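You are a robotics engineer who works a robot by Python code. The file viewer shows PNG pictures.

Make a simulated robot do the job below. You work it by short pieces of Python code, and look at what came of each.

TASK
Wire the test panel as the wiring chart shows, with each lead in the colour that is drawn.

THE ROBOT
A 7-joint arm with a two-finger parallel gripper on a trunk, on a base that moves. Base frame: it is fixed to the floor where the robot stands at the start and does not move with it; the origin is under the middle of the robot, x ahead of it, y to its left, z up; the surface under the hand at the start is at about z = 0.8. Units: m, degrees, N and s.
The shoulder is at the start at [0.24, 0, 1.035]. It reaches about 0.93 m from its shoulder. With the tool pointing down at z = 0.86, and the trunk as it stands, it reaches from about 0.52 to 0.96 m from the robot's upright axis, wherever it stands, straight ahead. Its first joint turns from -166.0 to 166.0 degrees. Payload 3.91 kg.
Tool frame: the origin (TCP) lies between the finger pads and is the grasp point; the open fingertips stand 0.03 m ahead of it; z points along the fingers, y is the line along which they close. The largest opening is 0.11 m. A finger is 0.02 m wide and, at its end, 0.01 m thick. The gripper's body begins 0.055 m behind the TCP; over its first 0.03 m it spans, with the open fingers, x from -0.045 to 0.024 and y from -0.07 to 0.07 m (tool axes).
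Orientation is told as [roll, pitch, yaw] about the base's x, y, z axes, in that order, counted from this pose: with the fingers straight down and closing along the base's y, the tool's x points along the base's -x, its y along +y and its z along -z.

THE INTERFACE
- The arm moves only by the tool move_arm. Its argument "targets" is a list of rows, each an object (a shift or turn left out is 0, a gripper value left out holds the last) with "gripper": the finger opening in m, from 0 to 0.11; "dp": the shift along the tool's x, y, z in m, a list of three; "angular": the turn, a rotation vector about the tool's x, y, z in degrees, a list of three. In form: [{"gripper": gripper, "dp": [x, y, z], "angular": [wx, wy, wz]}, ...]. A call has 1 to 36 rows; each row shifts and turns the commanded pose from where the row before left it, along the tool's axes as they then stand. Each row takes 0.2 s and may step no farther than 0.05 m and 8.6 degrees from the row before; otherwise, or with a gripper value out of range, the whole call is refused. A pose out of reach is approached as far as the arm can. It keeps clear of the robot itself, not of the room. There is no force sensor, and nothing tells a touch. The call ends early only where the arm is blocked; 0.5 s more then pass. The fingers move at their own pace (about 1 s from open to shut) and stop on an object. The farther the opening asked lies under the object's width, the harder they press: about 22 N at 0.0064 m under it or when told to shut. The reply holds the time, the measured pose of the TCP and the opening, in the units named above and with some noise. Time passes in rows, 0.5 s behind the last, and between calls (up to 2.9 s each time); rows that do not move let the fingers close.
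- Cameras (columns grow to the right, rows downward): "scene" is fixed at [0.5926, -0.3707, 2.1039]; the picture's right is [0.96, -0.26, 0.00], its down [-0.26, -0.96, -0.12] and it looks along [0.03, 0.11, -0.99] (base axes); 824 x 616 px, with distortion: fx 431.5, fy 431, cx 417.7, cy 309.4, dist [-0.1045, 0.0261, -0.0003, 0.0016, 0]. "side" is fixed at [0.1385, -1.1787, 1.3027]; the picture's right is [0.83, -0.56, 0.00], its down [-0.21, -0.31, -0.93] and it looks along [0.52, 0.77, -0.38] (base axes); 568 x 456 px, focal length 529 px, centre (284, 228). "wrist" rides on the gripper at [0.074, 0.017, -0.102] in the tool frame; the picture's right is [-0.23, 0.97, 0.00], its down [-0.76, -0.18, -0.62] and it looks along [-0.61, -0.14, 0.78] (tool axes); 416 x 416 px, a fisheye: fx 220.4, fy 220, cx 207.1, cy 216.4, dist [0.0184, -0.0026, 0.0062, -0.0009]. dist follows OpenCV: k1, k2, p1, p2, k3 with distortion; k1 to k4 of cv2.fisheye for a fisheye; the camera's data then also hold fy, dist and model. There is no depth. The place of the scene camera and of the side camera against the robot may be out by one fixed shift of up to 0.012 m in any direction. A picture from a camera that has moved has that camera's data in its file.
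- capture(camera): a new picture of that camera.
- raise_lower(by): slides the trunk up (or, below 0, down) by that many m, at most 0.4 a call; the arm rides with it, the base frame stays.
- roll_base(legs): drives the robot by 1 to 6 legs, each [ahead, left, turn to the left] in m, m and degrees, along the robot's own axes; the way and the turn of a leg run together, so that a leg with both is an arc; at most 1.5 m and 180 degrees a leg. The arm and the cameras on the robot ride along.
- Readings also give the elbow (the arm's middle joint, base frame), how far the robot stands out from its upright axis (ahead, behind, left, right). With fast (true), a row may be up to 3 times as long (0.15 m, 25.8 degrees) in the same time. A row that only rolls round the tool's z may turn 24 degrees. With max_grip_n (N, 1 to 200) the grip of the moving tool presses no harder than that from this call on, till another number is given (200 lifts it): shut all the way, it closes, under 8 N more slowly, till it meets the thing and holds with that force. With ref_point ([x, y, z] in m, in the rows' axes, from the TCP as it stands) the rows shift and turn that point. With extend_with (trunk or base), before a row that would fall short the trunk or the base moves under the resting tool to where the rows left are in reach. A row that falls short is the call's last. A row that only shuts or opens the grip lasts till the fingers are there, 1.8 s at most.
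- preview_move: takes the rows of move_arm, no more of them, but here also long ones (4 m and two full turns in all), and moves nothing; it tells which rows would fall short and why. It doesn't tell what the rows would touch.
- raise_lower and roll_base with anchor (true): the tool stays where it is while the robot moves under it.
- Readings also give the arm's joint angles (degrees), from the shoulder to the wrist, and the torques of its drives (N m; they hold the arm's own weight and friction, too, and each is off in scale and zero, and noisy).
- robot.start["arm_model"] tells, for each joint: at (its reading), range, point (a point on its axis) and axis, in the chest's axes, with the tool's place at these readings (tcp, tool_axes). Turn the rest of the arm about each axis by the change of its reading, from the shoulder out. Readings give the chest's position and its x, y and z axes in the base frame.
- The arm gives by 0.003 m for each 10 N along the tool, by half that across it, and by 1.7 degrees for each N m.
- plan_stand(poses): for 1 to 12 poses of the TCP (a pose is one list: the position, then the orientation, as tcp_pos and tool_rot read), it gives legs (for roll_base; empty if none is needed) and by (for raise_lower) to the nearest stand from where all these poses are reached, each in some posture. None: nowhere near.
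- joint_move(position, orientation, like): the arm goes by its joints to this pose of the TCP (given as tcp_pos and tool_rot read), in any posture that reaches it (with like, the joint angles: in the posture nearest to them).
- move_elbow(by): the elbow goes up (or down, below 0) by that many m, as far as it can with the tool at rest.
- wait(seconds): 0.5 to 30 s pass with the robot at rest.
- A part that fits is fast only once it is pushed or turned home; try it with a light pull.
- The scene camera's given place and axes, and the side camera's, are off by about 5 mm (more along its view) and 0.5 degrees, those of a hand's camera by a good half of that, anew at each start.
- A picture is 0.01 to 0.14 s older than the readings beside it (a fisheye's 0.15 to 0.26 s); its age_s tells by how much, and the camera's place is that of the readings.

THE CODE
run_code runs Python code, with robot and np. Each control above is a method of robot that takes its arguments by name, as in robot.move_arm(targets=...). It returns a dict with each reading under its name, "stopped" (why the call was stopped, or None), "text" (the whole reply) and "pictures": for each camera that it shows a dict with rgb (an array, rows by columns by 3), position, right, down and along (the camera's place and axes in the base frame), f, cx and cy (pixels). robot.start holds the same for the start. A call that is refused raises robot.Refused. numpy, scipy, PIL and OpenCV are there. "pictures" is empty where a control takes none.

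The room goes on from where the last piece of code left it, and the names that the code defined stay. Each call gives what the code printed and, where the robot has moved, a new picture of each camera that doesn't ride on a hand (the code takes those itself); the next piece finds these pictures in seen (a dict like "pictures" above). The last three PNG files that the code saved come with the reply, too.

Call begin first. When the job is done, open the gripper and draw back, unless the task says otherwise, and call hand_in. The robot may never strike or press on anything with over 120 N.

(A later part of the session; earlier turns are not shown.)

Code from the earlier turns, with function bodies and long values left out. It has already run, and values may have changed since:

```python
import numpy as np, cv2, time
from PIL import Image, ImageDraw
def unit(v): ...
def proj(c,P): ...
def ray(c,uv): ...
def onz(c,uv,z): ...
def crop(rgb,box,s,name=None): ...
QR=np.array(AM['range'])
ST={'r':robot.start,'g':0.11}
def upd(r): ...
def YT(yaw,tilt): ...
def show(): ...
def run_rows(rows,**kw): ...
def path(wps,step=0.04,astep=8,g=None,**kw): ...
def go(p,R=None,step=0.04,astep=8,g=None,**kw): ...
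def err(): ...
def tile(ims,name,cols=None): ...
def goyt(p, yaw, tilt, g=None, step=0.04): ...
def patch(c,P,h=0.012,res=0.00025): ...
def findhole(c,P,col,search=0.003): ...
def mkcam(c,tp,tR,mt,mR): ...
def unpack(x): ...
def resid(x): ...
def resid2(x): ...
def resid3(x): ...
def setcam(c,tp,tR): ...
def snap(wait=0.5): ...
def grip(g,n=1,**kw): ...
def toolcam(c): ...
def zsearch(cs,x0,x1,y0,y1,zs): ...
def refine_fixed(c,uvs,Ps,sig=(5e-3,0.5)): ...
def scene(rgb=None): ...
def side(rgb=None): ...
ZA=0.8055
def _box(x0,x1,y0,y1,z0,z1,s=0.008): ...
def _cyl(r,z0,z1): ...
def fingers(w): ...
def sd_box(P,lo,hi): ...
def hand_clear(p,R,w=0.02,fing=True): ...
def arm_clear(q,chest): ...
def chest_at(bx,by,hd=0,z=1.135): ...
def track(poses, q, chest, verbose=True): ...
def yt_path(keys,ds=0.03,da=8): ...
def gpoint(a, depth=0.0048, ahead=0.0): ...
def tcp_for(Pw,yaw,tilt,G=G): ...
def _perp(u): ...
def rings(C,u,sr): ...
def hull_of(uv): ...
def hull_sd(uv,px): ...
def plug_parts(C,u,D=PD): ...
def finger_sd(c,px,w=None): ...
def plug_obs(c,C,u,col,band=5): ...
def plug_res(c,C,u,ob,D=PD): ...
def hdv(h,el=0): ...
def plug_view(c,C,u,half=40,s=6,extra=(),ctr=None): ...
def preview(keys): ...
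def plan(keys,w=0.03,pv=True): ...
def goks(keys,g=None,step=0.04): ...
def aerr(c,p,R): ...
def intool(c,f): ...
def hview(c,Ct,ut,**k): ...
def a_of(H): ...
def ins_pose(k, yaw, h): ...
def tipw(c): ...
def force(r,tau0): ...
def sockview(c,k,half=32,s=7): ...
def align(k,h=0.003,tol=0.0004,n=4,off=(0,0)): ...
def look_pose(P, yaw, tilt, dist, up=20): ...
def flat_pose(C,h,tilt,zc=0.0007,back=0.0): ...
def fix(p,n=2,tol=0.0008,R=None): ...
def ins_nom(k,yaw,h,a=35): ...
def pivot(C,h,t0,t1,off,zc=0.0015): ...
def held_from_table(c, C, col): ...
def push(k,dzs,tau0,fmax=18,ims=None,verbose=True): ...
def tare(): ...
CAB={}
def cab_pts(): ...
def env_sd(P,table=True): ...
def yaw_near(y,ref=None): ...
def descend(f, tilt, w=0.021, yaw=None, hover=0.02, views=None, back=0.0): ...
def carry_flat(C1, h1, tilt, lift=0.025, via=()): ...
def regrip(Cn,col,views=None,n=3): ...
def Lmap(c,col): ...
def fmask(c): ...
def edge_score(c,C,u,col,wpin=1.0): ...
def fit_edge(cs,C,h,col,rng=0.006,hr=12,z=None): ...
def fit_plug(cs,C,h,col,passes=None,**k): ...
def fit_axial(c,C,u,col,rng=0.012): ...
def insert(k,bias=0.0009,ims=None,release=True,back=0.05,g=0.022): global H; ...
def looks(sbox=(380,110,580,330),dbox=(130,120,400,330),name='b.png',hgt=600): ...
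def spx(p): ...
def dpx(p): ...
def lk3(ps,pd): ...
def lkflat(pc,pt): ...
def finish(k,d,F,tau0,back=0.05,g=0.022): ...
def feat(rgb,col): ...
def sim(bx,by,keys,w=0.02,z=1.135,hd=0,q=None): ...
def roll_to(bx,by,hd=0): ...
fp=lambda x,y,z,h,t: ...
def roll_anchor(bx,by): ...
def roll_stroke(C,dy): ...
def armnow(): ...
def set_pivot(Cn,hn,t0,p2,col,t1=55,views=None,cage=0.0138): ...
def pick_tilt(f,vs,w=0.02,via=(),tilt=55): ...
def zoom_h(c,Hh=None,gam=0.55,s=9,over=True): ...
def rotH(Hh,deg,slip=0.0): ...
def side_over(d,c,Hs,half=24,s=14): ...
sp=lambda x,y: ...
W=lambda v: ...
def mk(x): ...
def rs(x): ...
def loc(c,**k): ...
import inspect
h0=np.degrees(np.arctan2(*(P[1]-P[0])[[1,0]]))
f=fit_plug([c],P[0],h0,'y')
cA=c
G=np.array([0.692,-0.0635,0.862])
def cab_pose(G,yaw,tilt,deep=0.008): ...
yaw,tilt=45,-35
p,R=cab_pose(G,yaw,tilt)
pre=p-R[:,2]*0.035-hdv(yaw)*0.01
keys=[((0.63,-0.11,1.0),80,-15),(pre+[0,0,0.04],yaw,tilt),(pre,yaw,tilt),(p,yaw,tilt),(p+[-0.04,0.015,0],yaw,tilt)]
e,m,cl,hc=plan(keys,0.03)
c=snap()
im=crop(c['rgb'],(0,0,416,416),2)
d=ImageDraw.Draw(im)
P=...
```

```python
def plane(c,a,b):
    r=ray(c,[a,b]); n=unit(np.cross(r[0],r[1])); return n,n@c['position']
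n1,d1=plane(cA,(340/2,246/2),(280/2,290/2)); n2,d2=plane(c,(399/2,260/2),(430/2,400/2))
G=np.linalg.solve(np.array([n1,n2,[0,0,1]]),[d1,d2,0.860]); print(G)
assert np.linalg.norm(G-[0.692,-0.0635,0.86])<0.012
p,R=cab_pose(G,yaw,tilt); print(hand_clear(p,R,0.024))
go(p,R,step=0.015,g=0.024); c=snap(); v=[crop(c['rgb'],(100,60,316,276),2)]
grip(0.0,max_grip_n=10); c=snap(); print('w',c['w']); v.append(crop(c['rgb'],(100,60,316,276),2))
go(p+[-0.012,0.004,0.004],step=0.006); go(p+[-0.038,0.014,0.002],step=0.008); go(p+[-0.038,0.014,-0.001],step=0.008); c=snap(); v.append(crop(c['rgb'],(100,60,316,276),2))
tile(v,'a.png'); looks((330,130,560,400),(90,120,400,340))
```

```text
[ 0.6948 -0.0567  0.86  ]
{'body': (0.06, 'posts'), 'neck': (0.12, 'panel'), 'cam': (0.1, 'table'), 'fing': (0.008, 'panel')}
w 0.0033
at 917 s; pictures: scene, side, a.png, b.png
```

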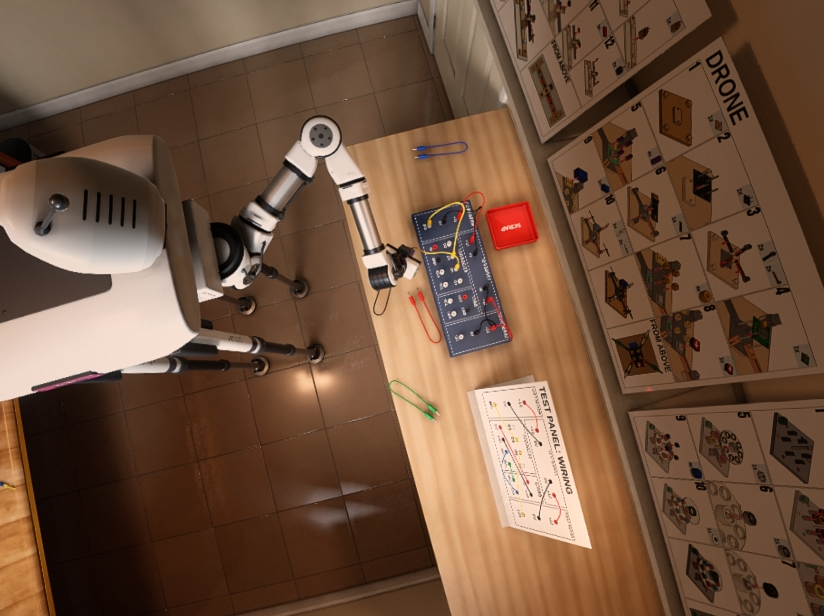

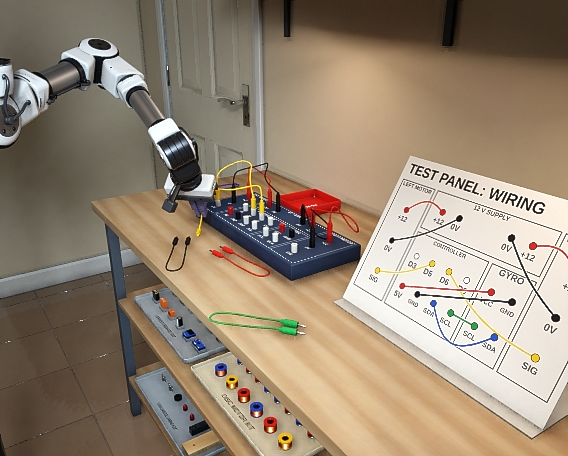

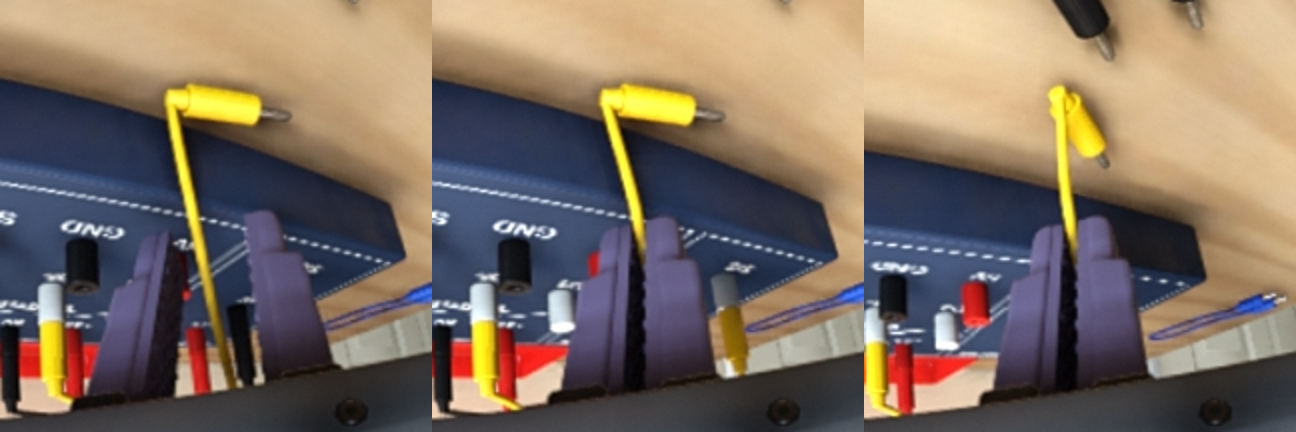

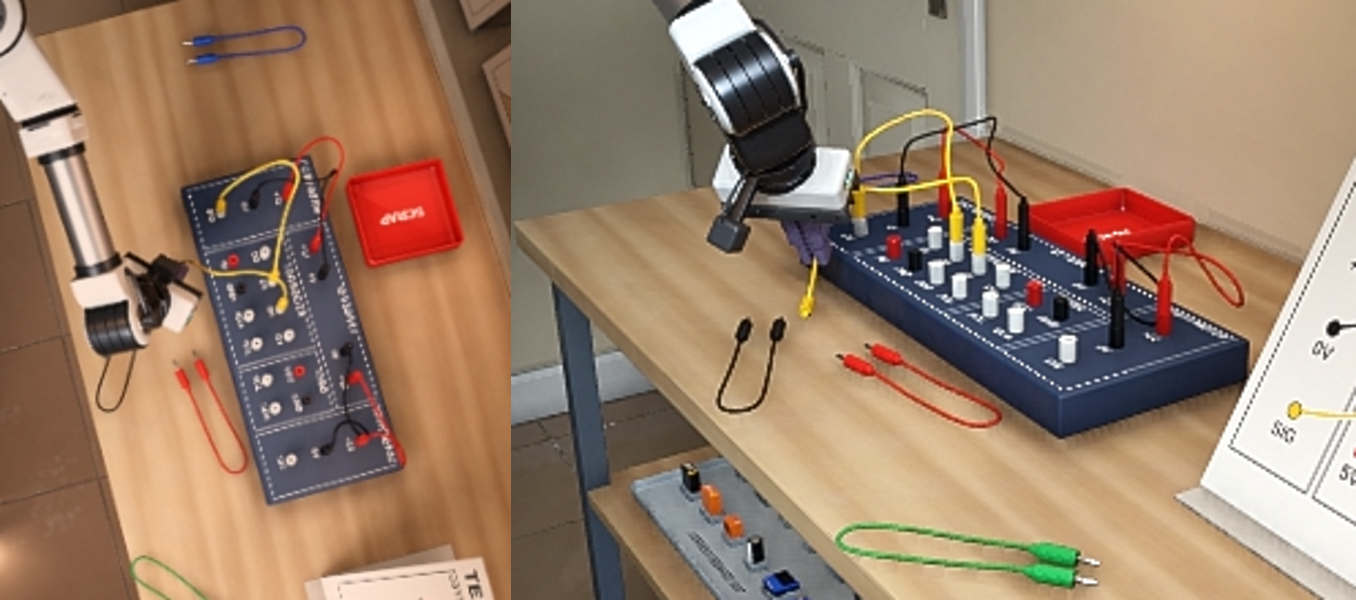

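```python
p0=ST['cp'].copy(); v=[]
go(p0+[-0.008,0.008,0.0],step=0.006); go(p0+hdv(110)*0.03+[-0.003,0,0],step=0.006); c=snap(); v.append(crop(c['rgb'],(100,60,316,276),2))
go(p0+hdv(108)*0.056,step=0.006); c=snap(); v.append(crop(c['rgb'],(100,60,316,276),2))
tile(v,'a.png'); looks((330,130,560,400),(90,120,400,340))
```

```text
at 922 s; pictures: scene, side, a.png, b.png
```

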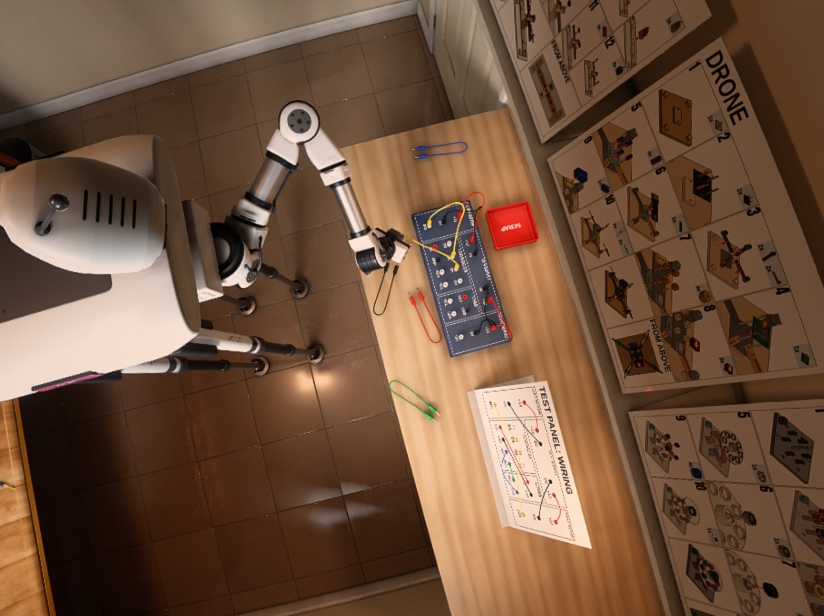

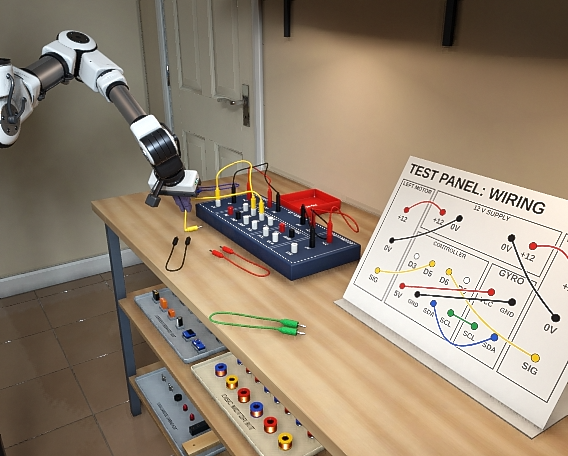

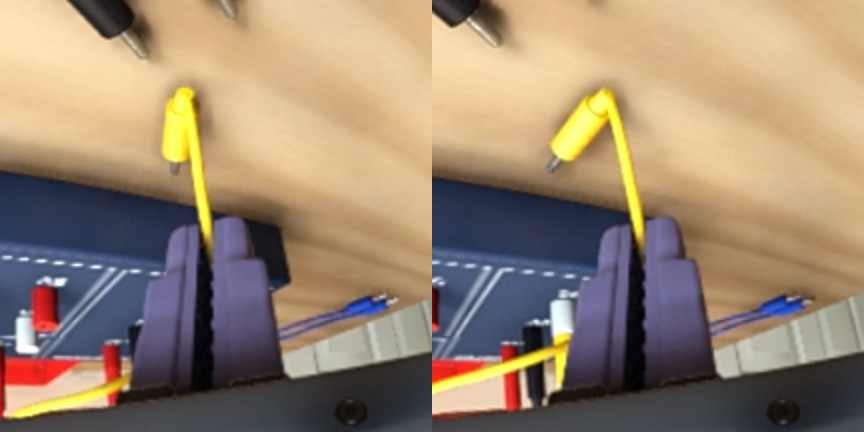

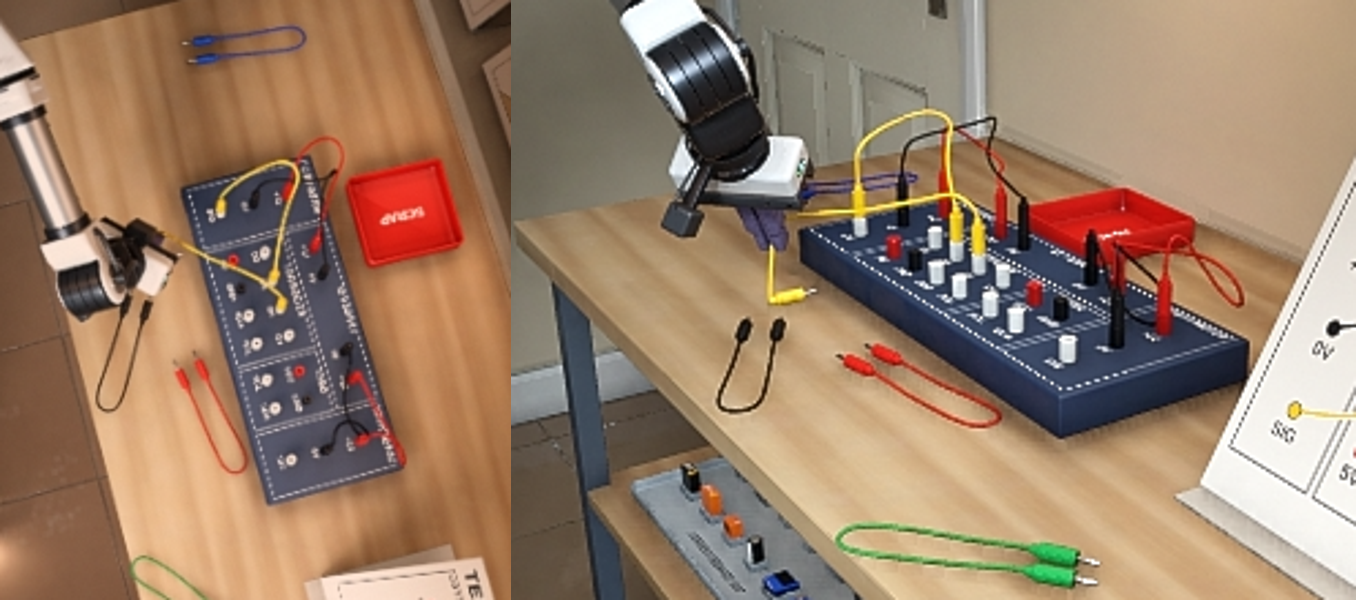

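```python
Gc=ST['cp']+ST['cR']@np.array([0,0,0.022]); print(Gc)
keys=[]
for y_,t_ in ((25,-30),(5,-25),(-10,-22)):
    p,R=cab_pose(Gc+[0.004,0,0.001],y_,t_); keys.append((p,y_,t_))
e,m,cl,hc=plan(keys,0.004)
assert e<0.002 and min(v[0] for v in hc.values())>0.008
goks(keys,step=0.01); c=snap(); v=[crop(c['rgb'],(100,60,316,276),2)]
grip(0.012,max_grip_n=200); c=snap(); v.append(crop(c['rgb'],(100,60,316,276),2))
grip(0.03); c=snap(); v.append(crop(c['rgb'],(100,60,316,276),2))
tile(v,'a.png'); looks((330,130,560,400),(90,120,400,340))
```

```text
[0.6395 0.0106 0.859 ]
ik 0.0 (np.float64(8.7), 4) (0.183, 'cable') {'body': (0.09, 'panel'), 'neck': (0.14, 'cable'), 'cam': (0.103, 'table'), 'fing': (0.037, 'panel')}
every row is in reach
at 931 s; pictures: scene, side, a.png, b.png
```

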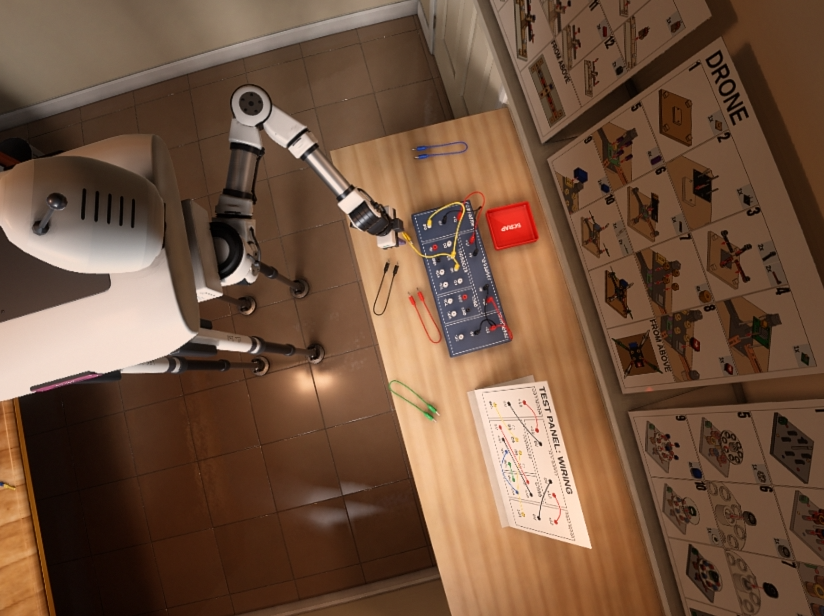

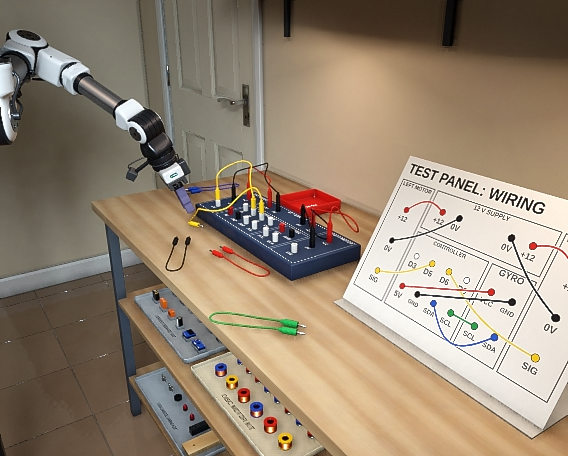

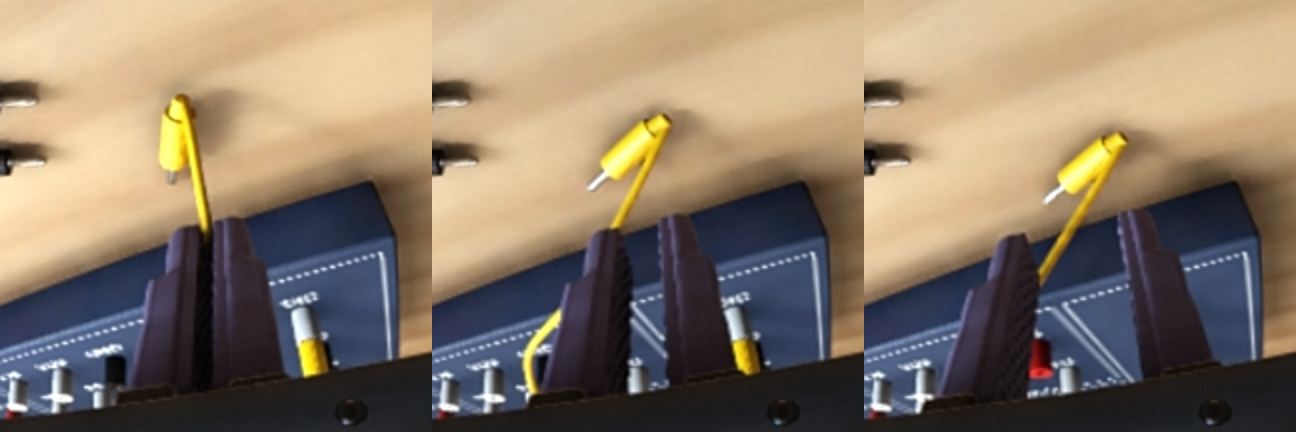

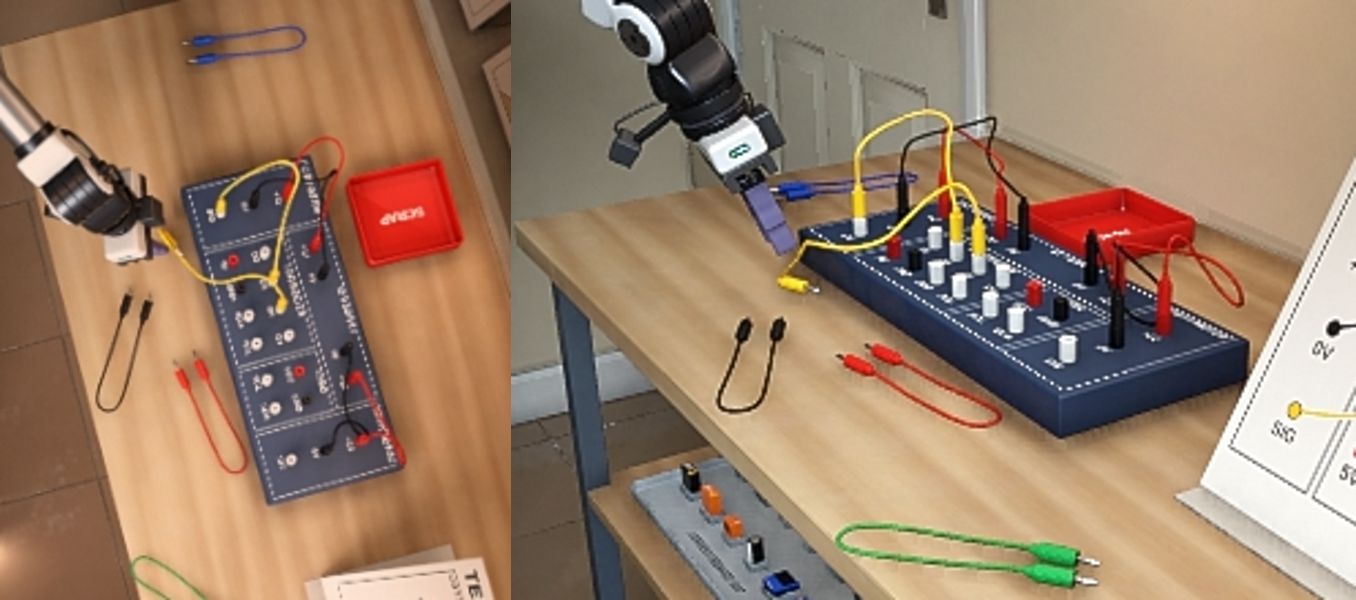

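```python
c=snap(); loc(c)
P=onz(c,[(100+(1090-864)/2,60+170/2),(100+(1046-864)/2,60+203/2)],ZA); h0=np.degrees(np.arctan2(*(P[1]-P[0])[[1,0]])); print(P,h0)
f=fit_plug([c],P[0],h0,'y'); print(f); v=[plug_view(c,f['C'],f['u'])]
p,R=flat_pose(f['C'],f['h'],55); yw=f['h']+180
keys=[(ST['cp']+[-0.02,0.015,0.04],0,-15),((0.61,0.04,0.93),60,10),(p-hdv(f['h'])*0.04+[0,0,0.05],yw,50),(p+[0,0,0.02],yw,55),(p,yw,55)]
e,m,cl,hc=plan(keys,0.021)
tile(v,'a.png')
```

```text
loc: too few []
[[ 0.6593  0.0178  0.8055]
 [ 0.6692 -0.0076  0.8055]] -68.63968209329171
{'C': array([0.6575, 0.0194, 0.8055]), 'h': -74.03777745406366, 'u': array([ 0.275 , -0.9614,  0.    ]), 'rms': -0.007699815385640249, 'col': 'y'}
ik 0.0 (np.float64(11.6), 4) (0.084, 'table') {'body': (0.021, 'table'), 'neck': (0.053, 'table'), 'cam': (0.108, 'posts'), 'fing': (0.012, 'panel')}
every row is in reach
at 935 s; pictures: scene, side, a.png
```

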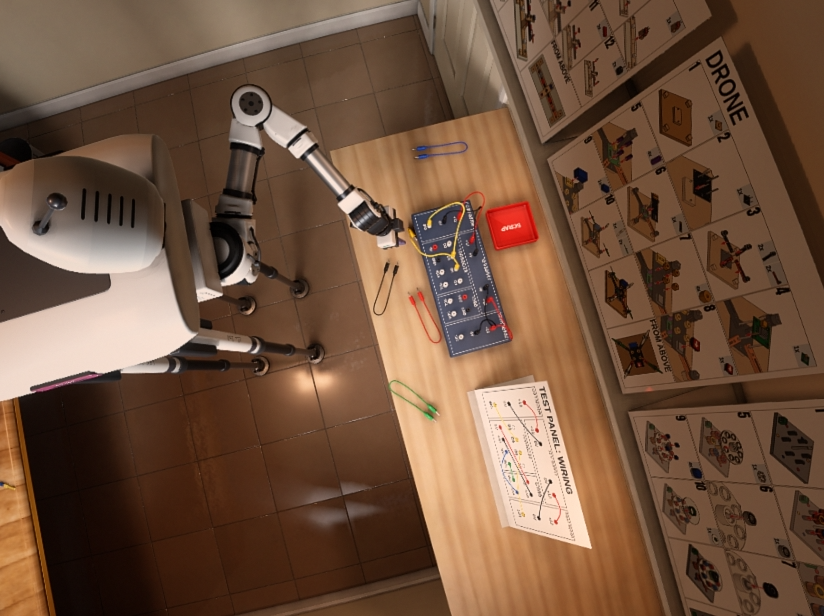

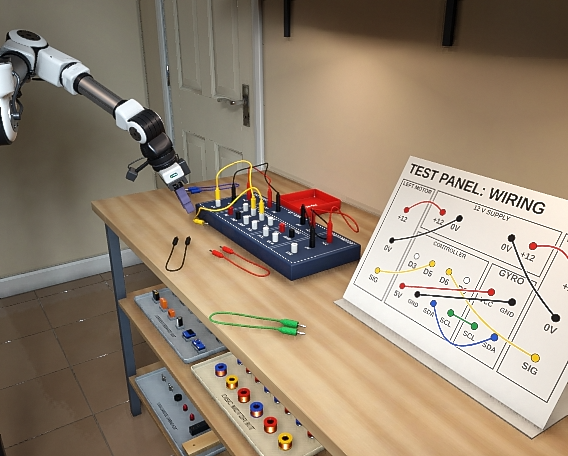

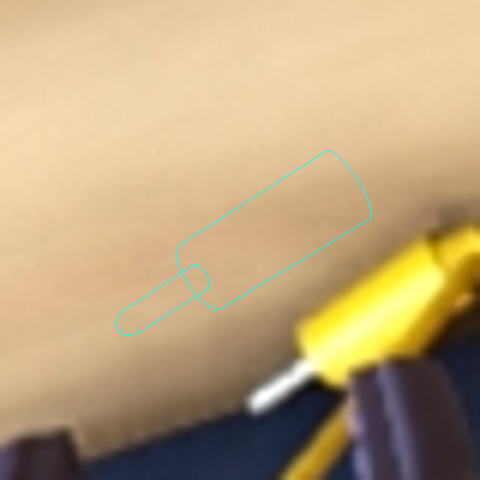

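```python
keys=[(ST['cp']+[-0.015,0.015,0.035],0,-15),((0.62,0.04,0.92),60,5),((0.635,0.06,0.90),120,25)]
e,m,cl,hc=plan(keys,0.03)
assert e<0.002 and min(v[0] for v in hc.values())>0.012
goks(keys,step=0.03); c=snap(); loc(c)
crop(c['rgb'],(60,20,360,320),3).save('a.png'); looks((330,130,560,400),(90,120,400,340))
```

```text
ik 0.0 (np.float64(12.1), 4) (0.167, 'cable') {'body': (0.067, 'cable'), 'neck': (0.126, 'cable'), 'cam': (0.137, 'cable'), 'fing': (0.044, 'panel')}
every row is in reach
loc 2 [ 0.72  0.12  0.51 -0.01 -0.03  0.03] rms px 0.02
at 940 s; pictures: scene, side, a.png, b.png
```

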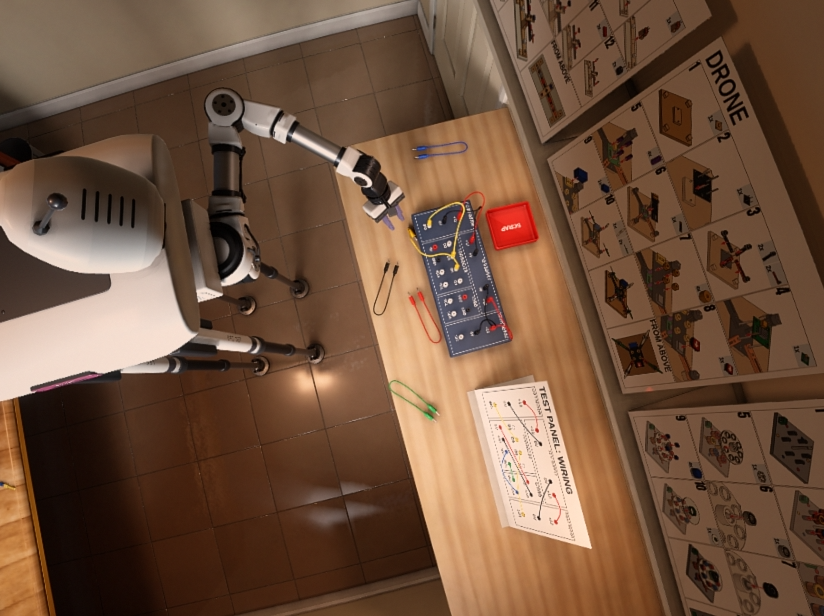

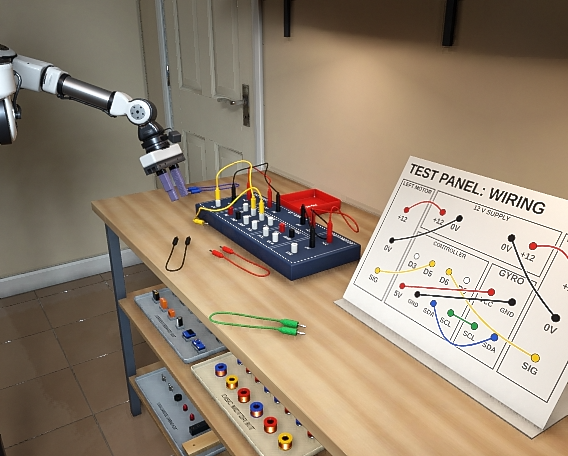

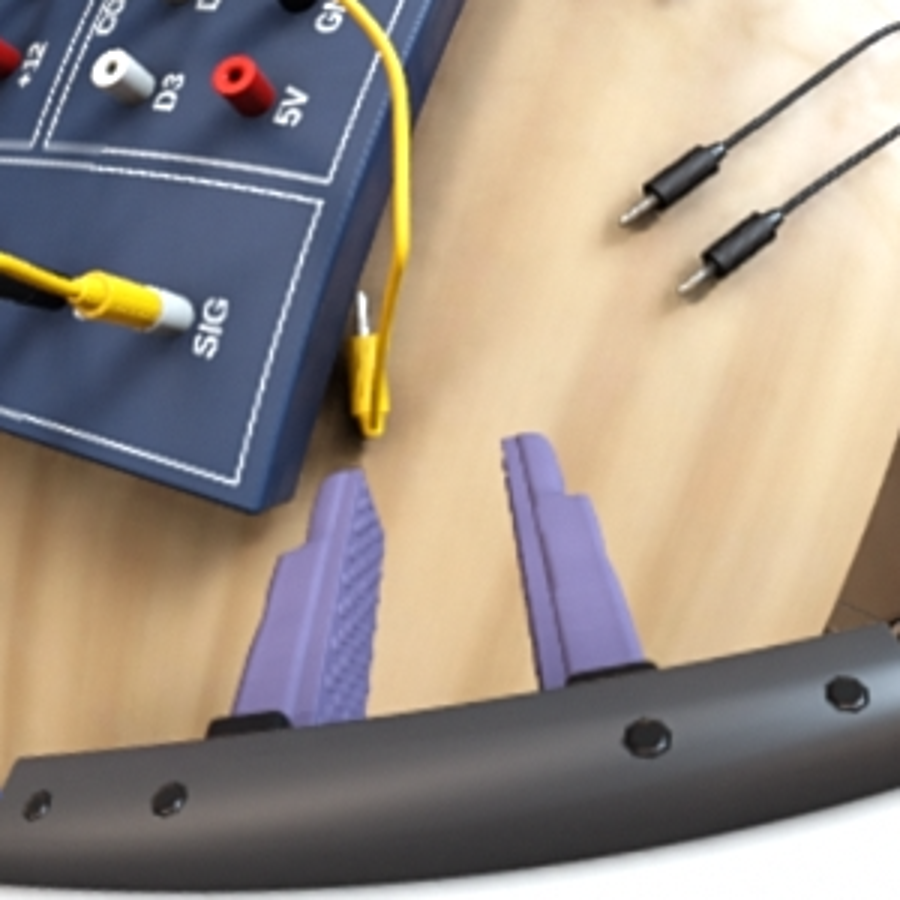

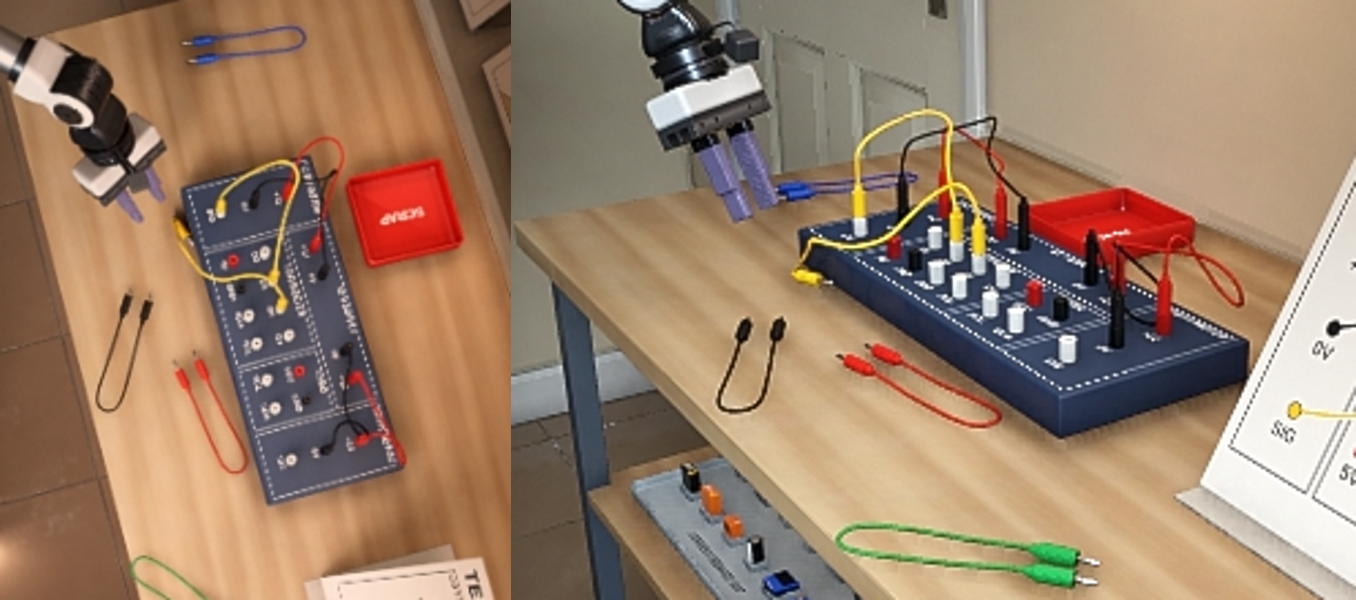

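```python
P=onz(c,[(60+368/3,20+378/3),(60+362/3,20+292/3)],ZA); h0=np.degrees(np.arctan2(*(P[1]-P[0])[[1,0]])); print(P,h0)
f=fit_plug([c],P[0],h0,'y',rng=0.003,hr=6); print(f, f['C']+f['u']*0.029); v=[plug_view(c,f['C'],f['u'])]
im=crop(c['rgb'],(130,90,230,210),6); d=ImageDraw.Draw(im)
for z in (0.80,0.84):
    uv=(proj(c,[[0.692,y,z] for y in np.linspace(-0.03,0.08,12)])+0.5-[130,90])*6; d.line([tuple(a) for a in uv],fill=(255,0,255),width=1)
v.append(im); tile(v,'a.png')
for hh in (-45,-55,-65,-75):
  for t in (55,35):
    for s in (-0.016,-0.020,-0.024):
        Cg=f['C']+f['u']*s; p,R=flat_pose(Cg,hh,t); print(hh,t,s,hand_clear(p,R,0.013))
```

```text
[[0.6791 0.0307 0.8055]
 [0.6901 0.0033 0.8055]] -68.2354818751848
{'C': array([0.6804, 0.0308, 0.8055]), 'h': -70.64320581524952, 'u': array([ 0.3314, -0.9435,  0.    ]), 'rms': -0.8846480196714401, 'col': 'y'} [0.69   0.0034 0.8055]
-45 55 -0.016 {'body': (0.021, 'table'), 'neck': (0.053, 'table'), 'cam': (0.112, 'posts'), 'fing': (-0.003, 'panel')}
-45 55 -0.02 {'body': (0.021, 'table'), 'neck': (0.053, 'table'), 'cam': (0.114, 'posts'), 'fing': (-0.002, 'panel')}
-45 55 -0.024 {'body': (0.021, 'table'), 'neck': (0.053, 'table'), 'cam': (0.117, 'posts'), 'fing': (-0.0, 'panel')}
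-45 35 -0.016 {'body': (0.047, 'panel'), 'neck': (0.096, 'table'), 'cam': (0.079, 'cable'), 'fing': (-0.005, 'panel')}
-45 35 -0.02 {'body': (0.049, 'panel'), 'neck': (0.096, 'table'), 'cam': (0.081, 'cable'), 'fing': (-0.004, 'panel')}
-45 35 -0.024 {'body': (0.05, 'table'), 'neck': (0.096, 'table'), 'cam': (0.082, 'cable'), 'fing': (-0.002, 'panel')}
-55 55 -0.016 {'body': (0.021, 'table'), 'neck': (0.053, 'table'), 'cam': (0.11, 'posts'), 'fing': (-0.003, 'panel')}
-55 55 -0.02 {'body': (0.021, 'table'), 'neck': (0.053, 'table'), 'cam': (0.113, 'posts'), 'fing': (-0.002, 'panel')}
-55 55 -0.024 {'body': (0.021, 'table'), 'neck': (0.053, 'table'), 'cam': (0.115, 'posts'), 'fing': (-0.001, 'panel')}
-55 35 -0.016 {'body': (0.043, 'panel'), 'neck': (0.096, 'table'), 'cam': (0.081, 'cable'), 'fing': (-0.005, 'panel')}
-55 35 -0.02 {'body': (0.046, 'panel'), 'neck': (0.096, 'table'), 'cam': (0.082, 'cable'), 'fing': (-0.004, 'panel')}
-55 35 -0.024 {'body': (0.048, 'panel'), 'neck': (0.096, 'table'), 'cam': (0.084, 'cable'), 'fing': (-0.002, 'panel')}
-65 55 -0.016 {'body': (0.021, 'table'), 'neck': (0.053, 'table'), 'cam': (0.108, 'posts'), 'fing': (-0.003, 'panel')}
-65 55 -0.02 {'body': (0.021, 'table'), 'neck': (0.053, 'table'), 'cam': (0.11, 'posts'), 'fing': (-0.002, 'panel')}
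-65 55 -0.024 {'body': (0.021, 'table'), 'neck': (0.053, 'table'), 'cam': (0.113, 'posts'), 'fing': (-0.0, 'panel')}
-65 35 -0.016 {'body': (0.04, 'panel'), 'neck': (0.096, 'table'), 'cam': (0.082, 'posts'), 'fing': (-0.004, 'panel')}
-65 35 -0.02 {'body': (0.043, 'panel'), 'neck': (0.096, 'table'), 'cam': (0.084, 'posts'), 'fing': (-0.003, 'panel')}
-65 35 -0.024 {'body': (0.045, 'panel'), 'neck': (0.096, 'table'), 'cam': (0.085, 'posts'), 'fing': (-0.002, 'panel')}
-75 55 -0.016 {'body': (0.021, 'table'), 'neck': (0.053, 'table'), 'cam': (0.105, 'posts'), 'fing': (-0.002, 'panel')}
-75 55 -0.02 {'body': (0.021, 'table'), 'neck': (0.053, 'table'), 'cam': (0.108, 'posts'), 'fing': (-0.001, 'panel')}
-75 55 -0.024 {'body': (0.021, 'table'), 'neck': (0.053, 'table'), 'cam': (0.11, 'posts'), 'fing': (0.001, 'panel')}
-75 35 -0.016 {'body': (0.038, 'panel'), 'neck': (0.089, 'cable'), 'cam': (0.084, 'posts'), 'fing': (-0.003, 'panel')}
-75 35 -0.02 {'body': (0.04, 'panel'), 'neck': (0.092, 'cable'), 'cam': (0.085, 'posts'), 'fing': (-0.001, 'panel')}
-75 35 -0.024 {'body': (0.042, 'panel'), 'neck': (0.095, 'cable'), 'cam': (0.086, 'posts'), 'fing': (-0.0, 'panel')}
at 940 s; pictures: a.png
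```

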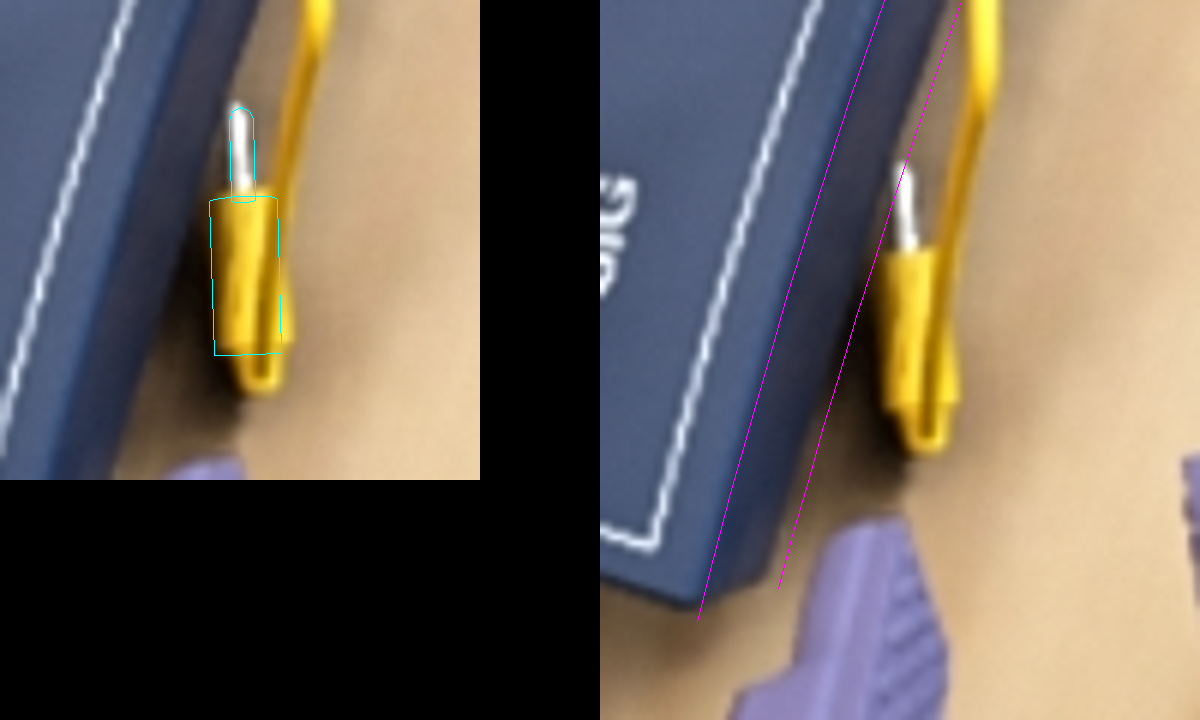

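```python
C0=np.array([0.6797,0.0306,ZA]); h0=-68; hh=-70
Cg=C0+hdv(h0)*(-0.0190); p,R=flat_pose(Cg,hh,55); yw=hh+180
keys=[(p-hdv(hh)*0.02+[-0.004,0,0.03],yw,50),(p-hdv(hh)*0.012+[0,0,0.006],yw,55)]
e,m,cl,hc=plan(keys,0.013)
assert e<0.002
goks(keys,g=0.013,step=0.015); c=snap(); loc(c); v=[plug_view(c,C0,hdv(h0),half=45,s=5)]
off=ST['cp']-c['P']; print(off); tau0=tare()
go(p+off-hdv(hh)*0.006+[0,0,0.002],step=0.004); go(p+off+[0,0,0.0003],step=0.003); c=snap(); v.append(plug_view(c,C0,hdv(h0),half=45,s=5)); print(c['P']-p)
grip(0.0,max_grip_n=12); c=snap(); print('w',c['w']); v.append(plug_view(c,C0,hdv(h0),half=45,s=5))
tile(v,'a.png')
```

```text
ik 0.0 (np.float64(25.3), 4) (0.09, 'table') {'body': (0.027, 'table'), 'neck': (0.059, 'table'), 'cam': (0.121, 'posts'), 'fing': (0.004, 'panel')}
every row is in reach
loc 4 [ 0.42 -0.23 -0.1   0.02  0.01  0.05] rms px 0.21
[-0.0001 -0.0028 -0.0001]
[ 0.0001 -0.001   0.0011]
w 0.0059
at 948 s; pictures: scene, side, a.png
```

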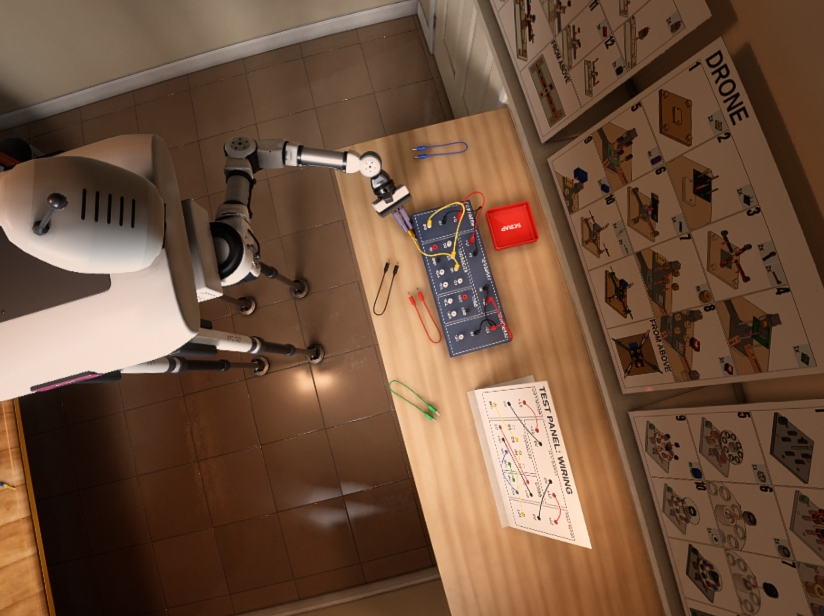

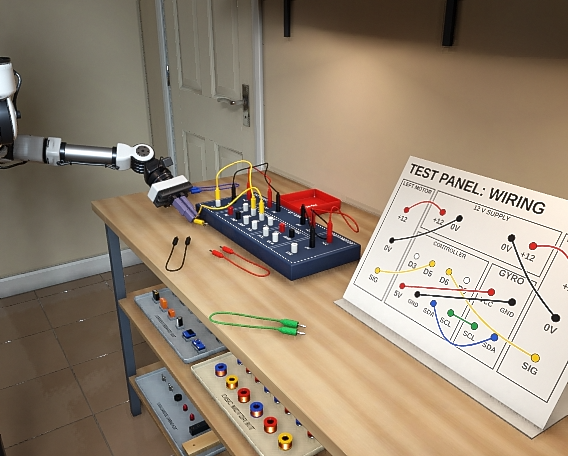

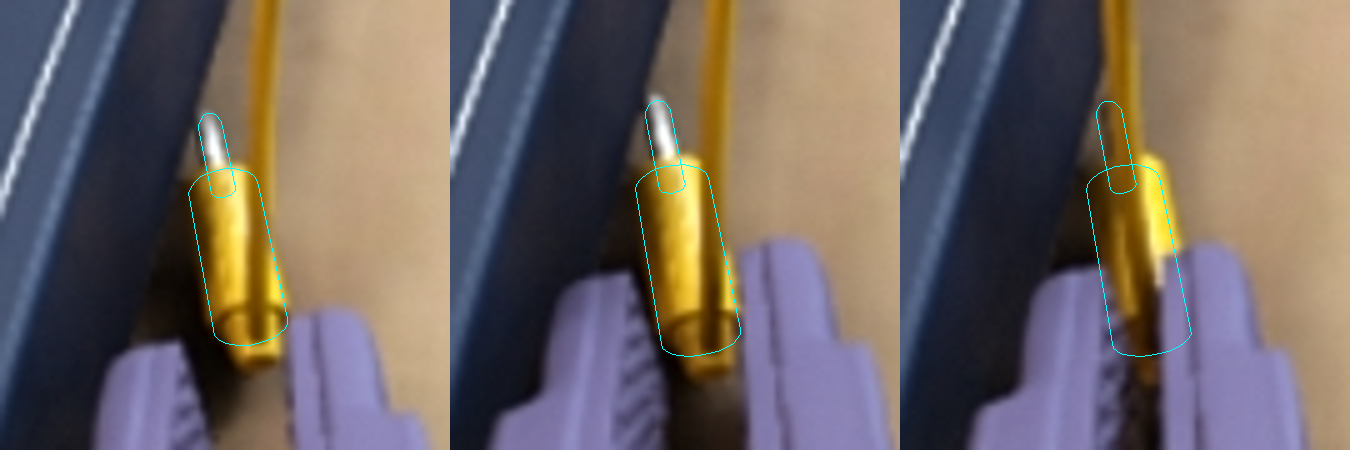

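```python
v=[]
hn=-55; Cn=np.array([0.648,0.010,ZA]); pn,Rn=flat_pose(Cn+hdv(hn)*(-0.020),hn,55)
keys=[(ST['cp']+[-0.012,0.0,0.002],yw,55),(pn+off+[0,0,0.002],hn+180,55),(pn+off+[0,0,-0.0003],hn+180,55)]
e,m,cl,hc=plan(keys,0.006)
assert e<0.002
goks(keys,step=0.01); c=snap(); v.append(plug_view(c,Cn,hdv(hn),half=45,s=5))
zc=min((c['P']+c['R']@[x,0,0.03])[2] for x in(-.01,.01)); print('zc',zc)
print(hand_clear(pn+hdv(hn)*0.02,Rn,0.03))
tile(v,'a.png'); looks((330,130,560,400),(90,120,400,340))
```

```text
ik 0.0 (np.float64(24.4), 4) (0.083, 'table') {'body': (0.02, 'table'), 'neck': (0.052, 'table'), 'cam': (0.118, 'posts'), 'fing': (0.015, 'panel')}
every row is in reach
zc 0.8018340409727519
{'body': (0.021, 'table'), 'neck': (0.053, 'table'), 'cam': (0.123, 'posts'), 'fing': (0.017, 'panel')}
at 951 s; pictures: scene, side, a.png, b.png
```

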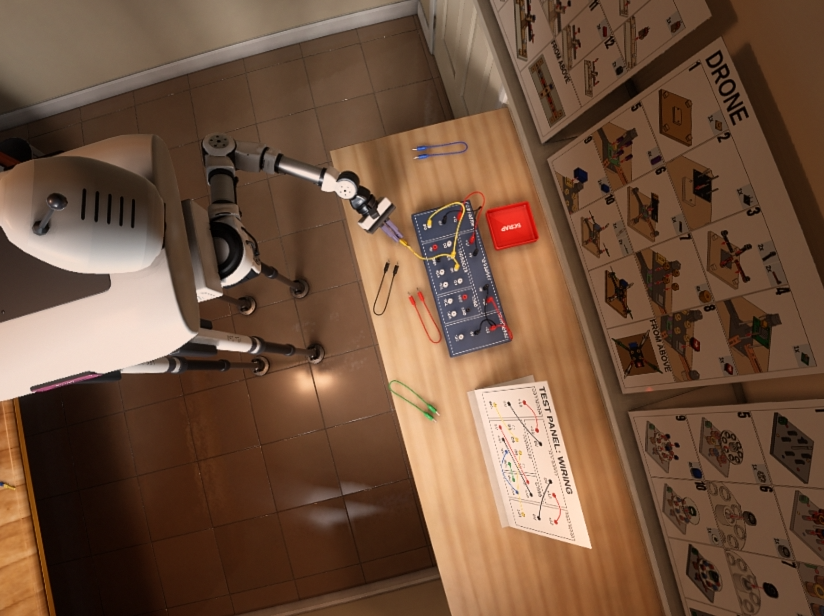

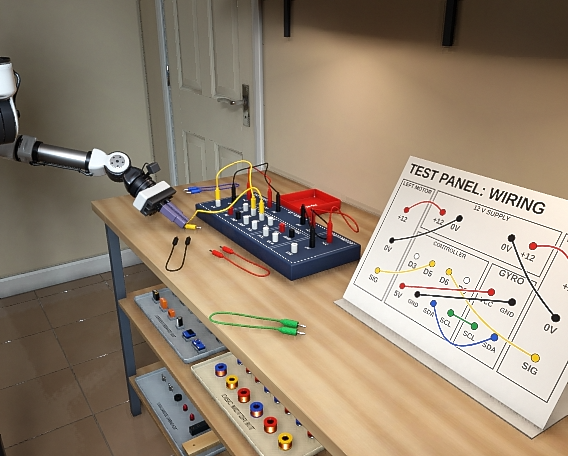

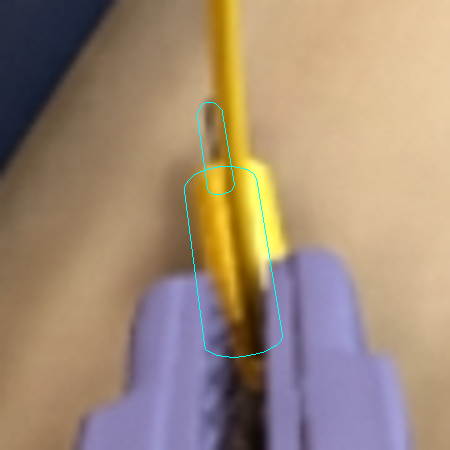

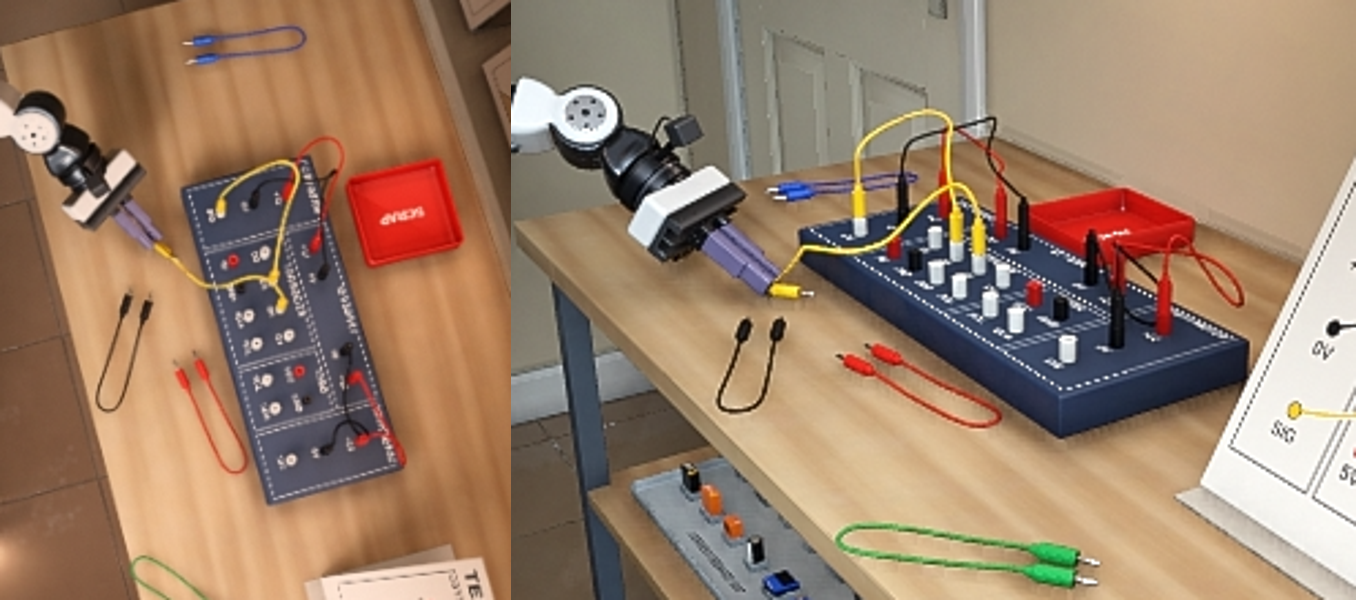

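```python
v=[]
R=ST['cR']; dw=hdv(hn)*0.021+hdv(hn+90)*0.001+[0,0,-0.0012]; dp=[float(x) for x in R.T@dw]
r=upd(robot.move_arm(targets=[{'gripper':0.026},{'dp':dp},{},{'gripper':0.0}],max_grip_n=200)); ST['cp']=ST['cp']+dw; ST['g']=0.0
c=snap(); print('w',c['w']); v.append(plug_view(c,Cn,hdv(hn),half=45,s=5))
H=held_from_table(c,Cn,'y'); v.append(hview(c,H['C'],H['u'])); v.append(zoom_h(c))
tile(v,'a.png'); looks((330,130,560,400),(90,120,400,340))
```

```text
w 0.0109
axial 1.0 q 0.18 Ct [-0.006   0.      0.0273] depth 4.9 ahead 0.1
at 953 s; pictures: scene, side, a.png, b.png
```

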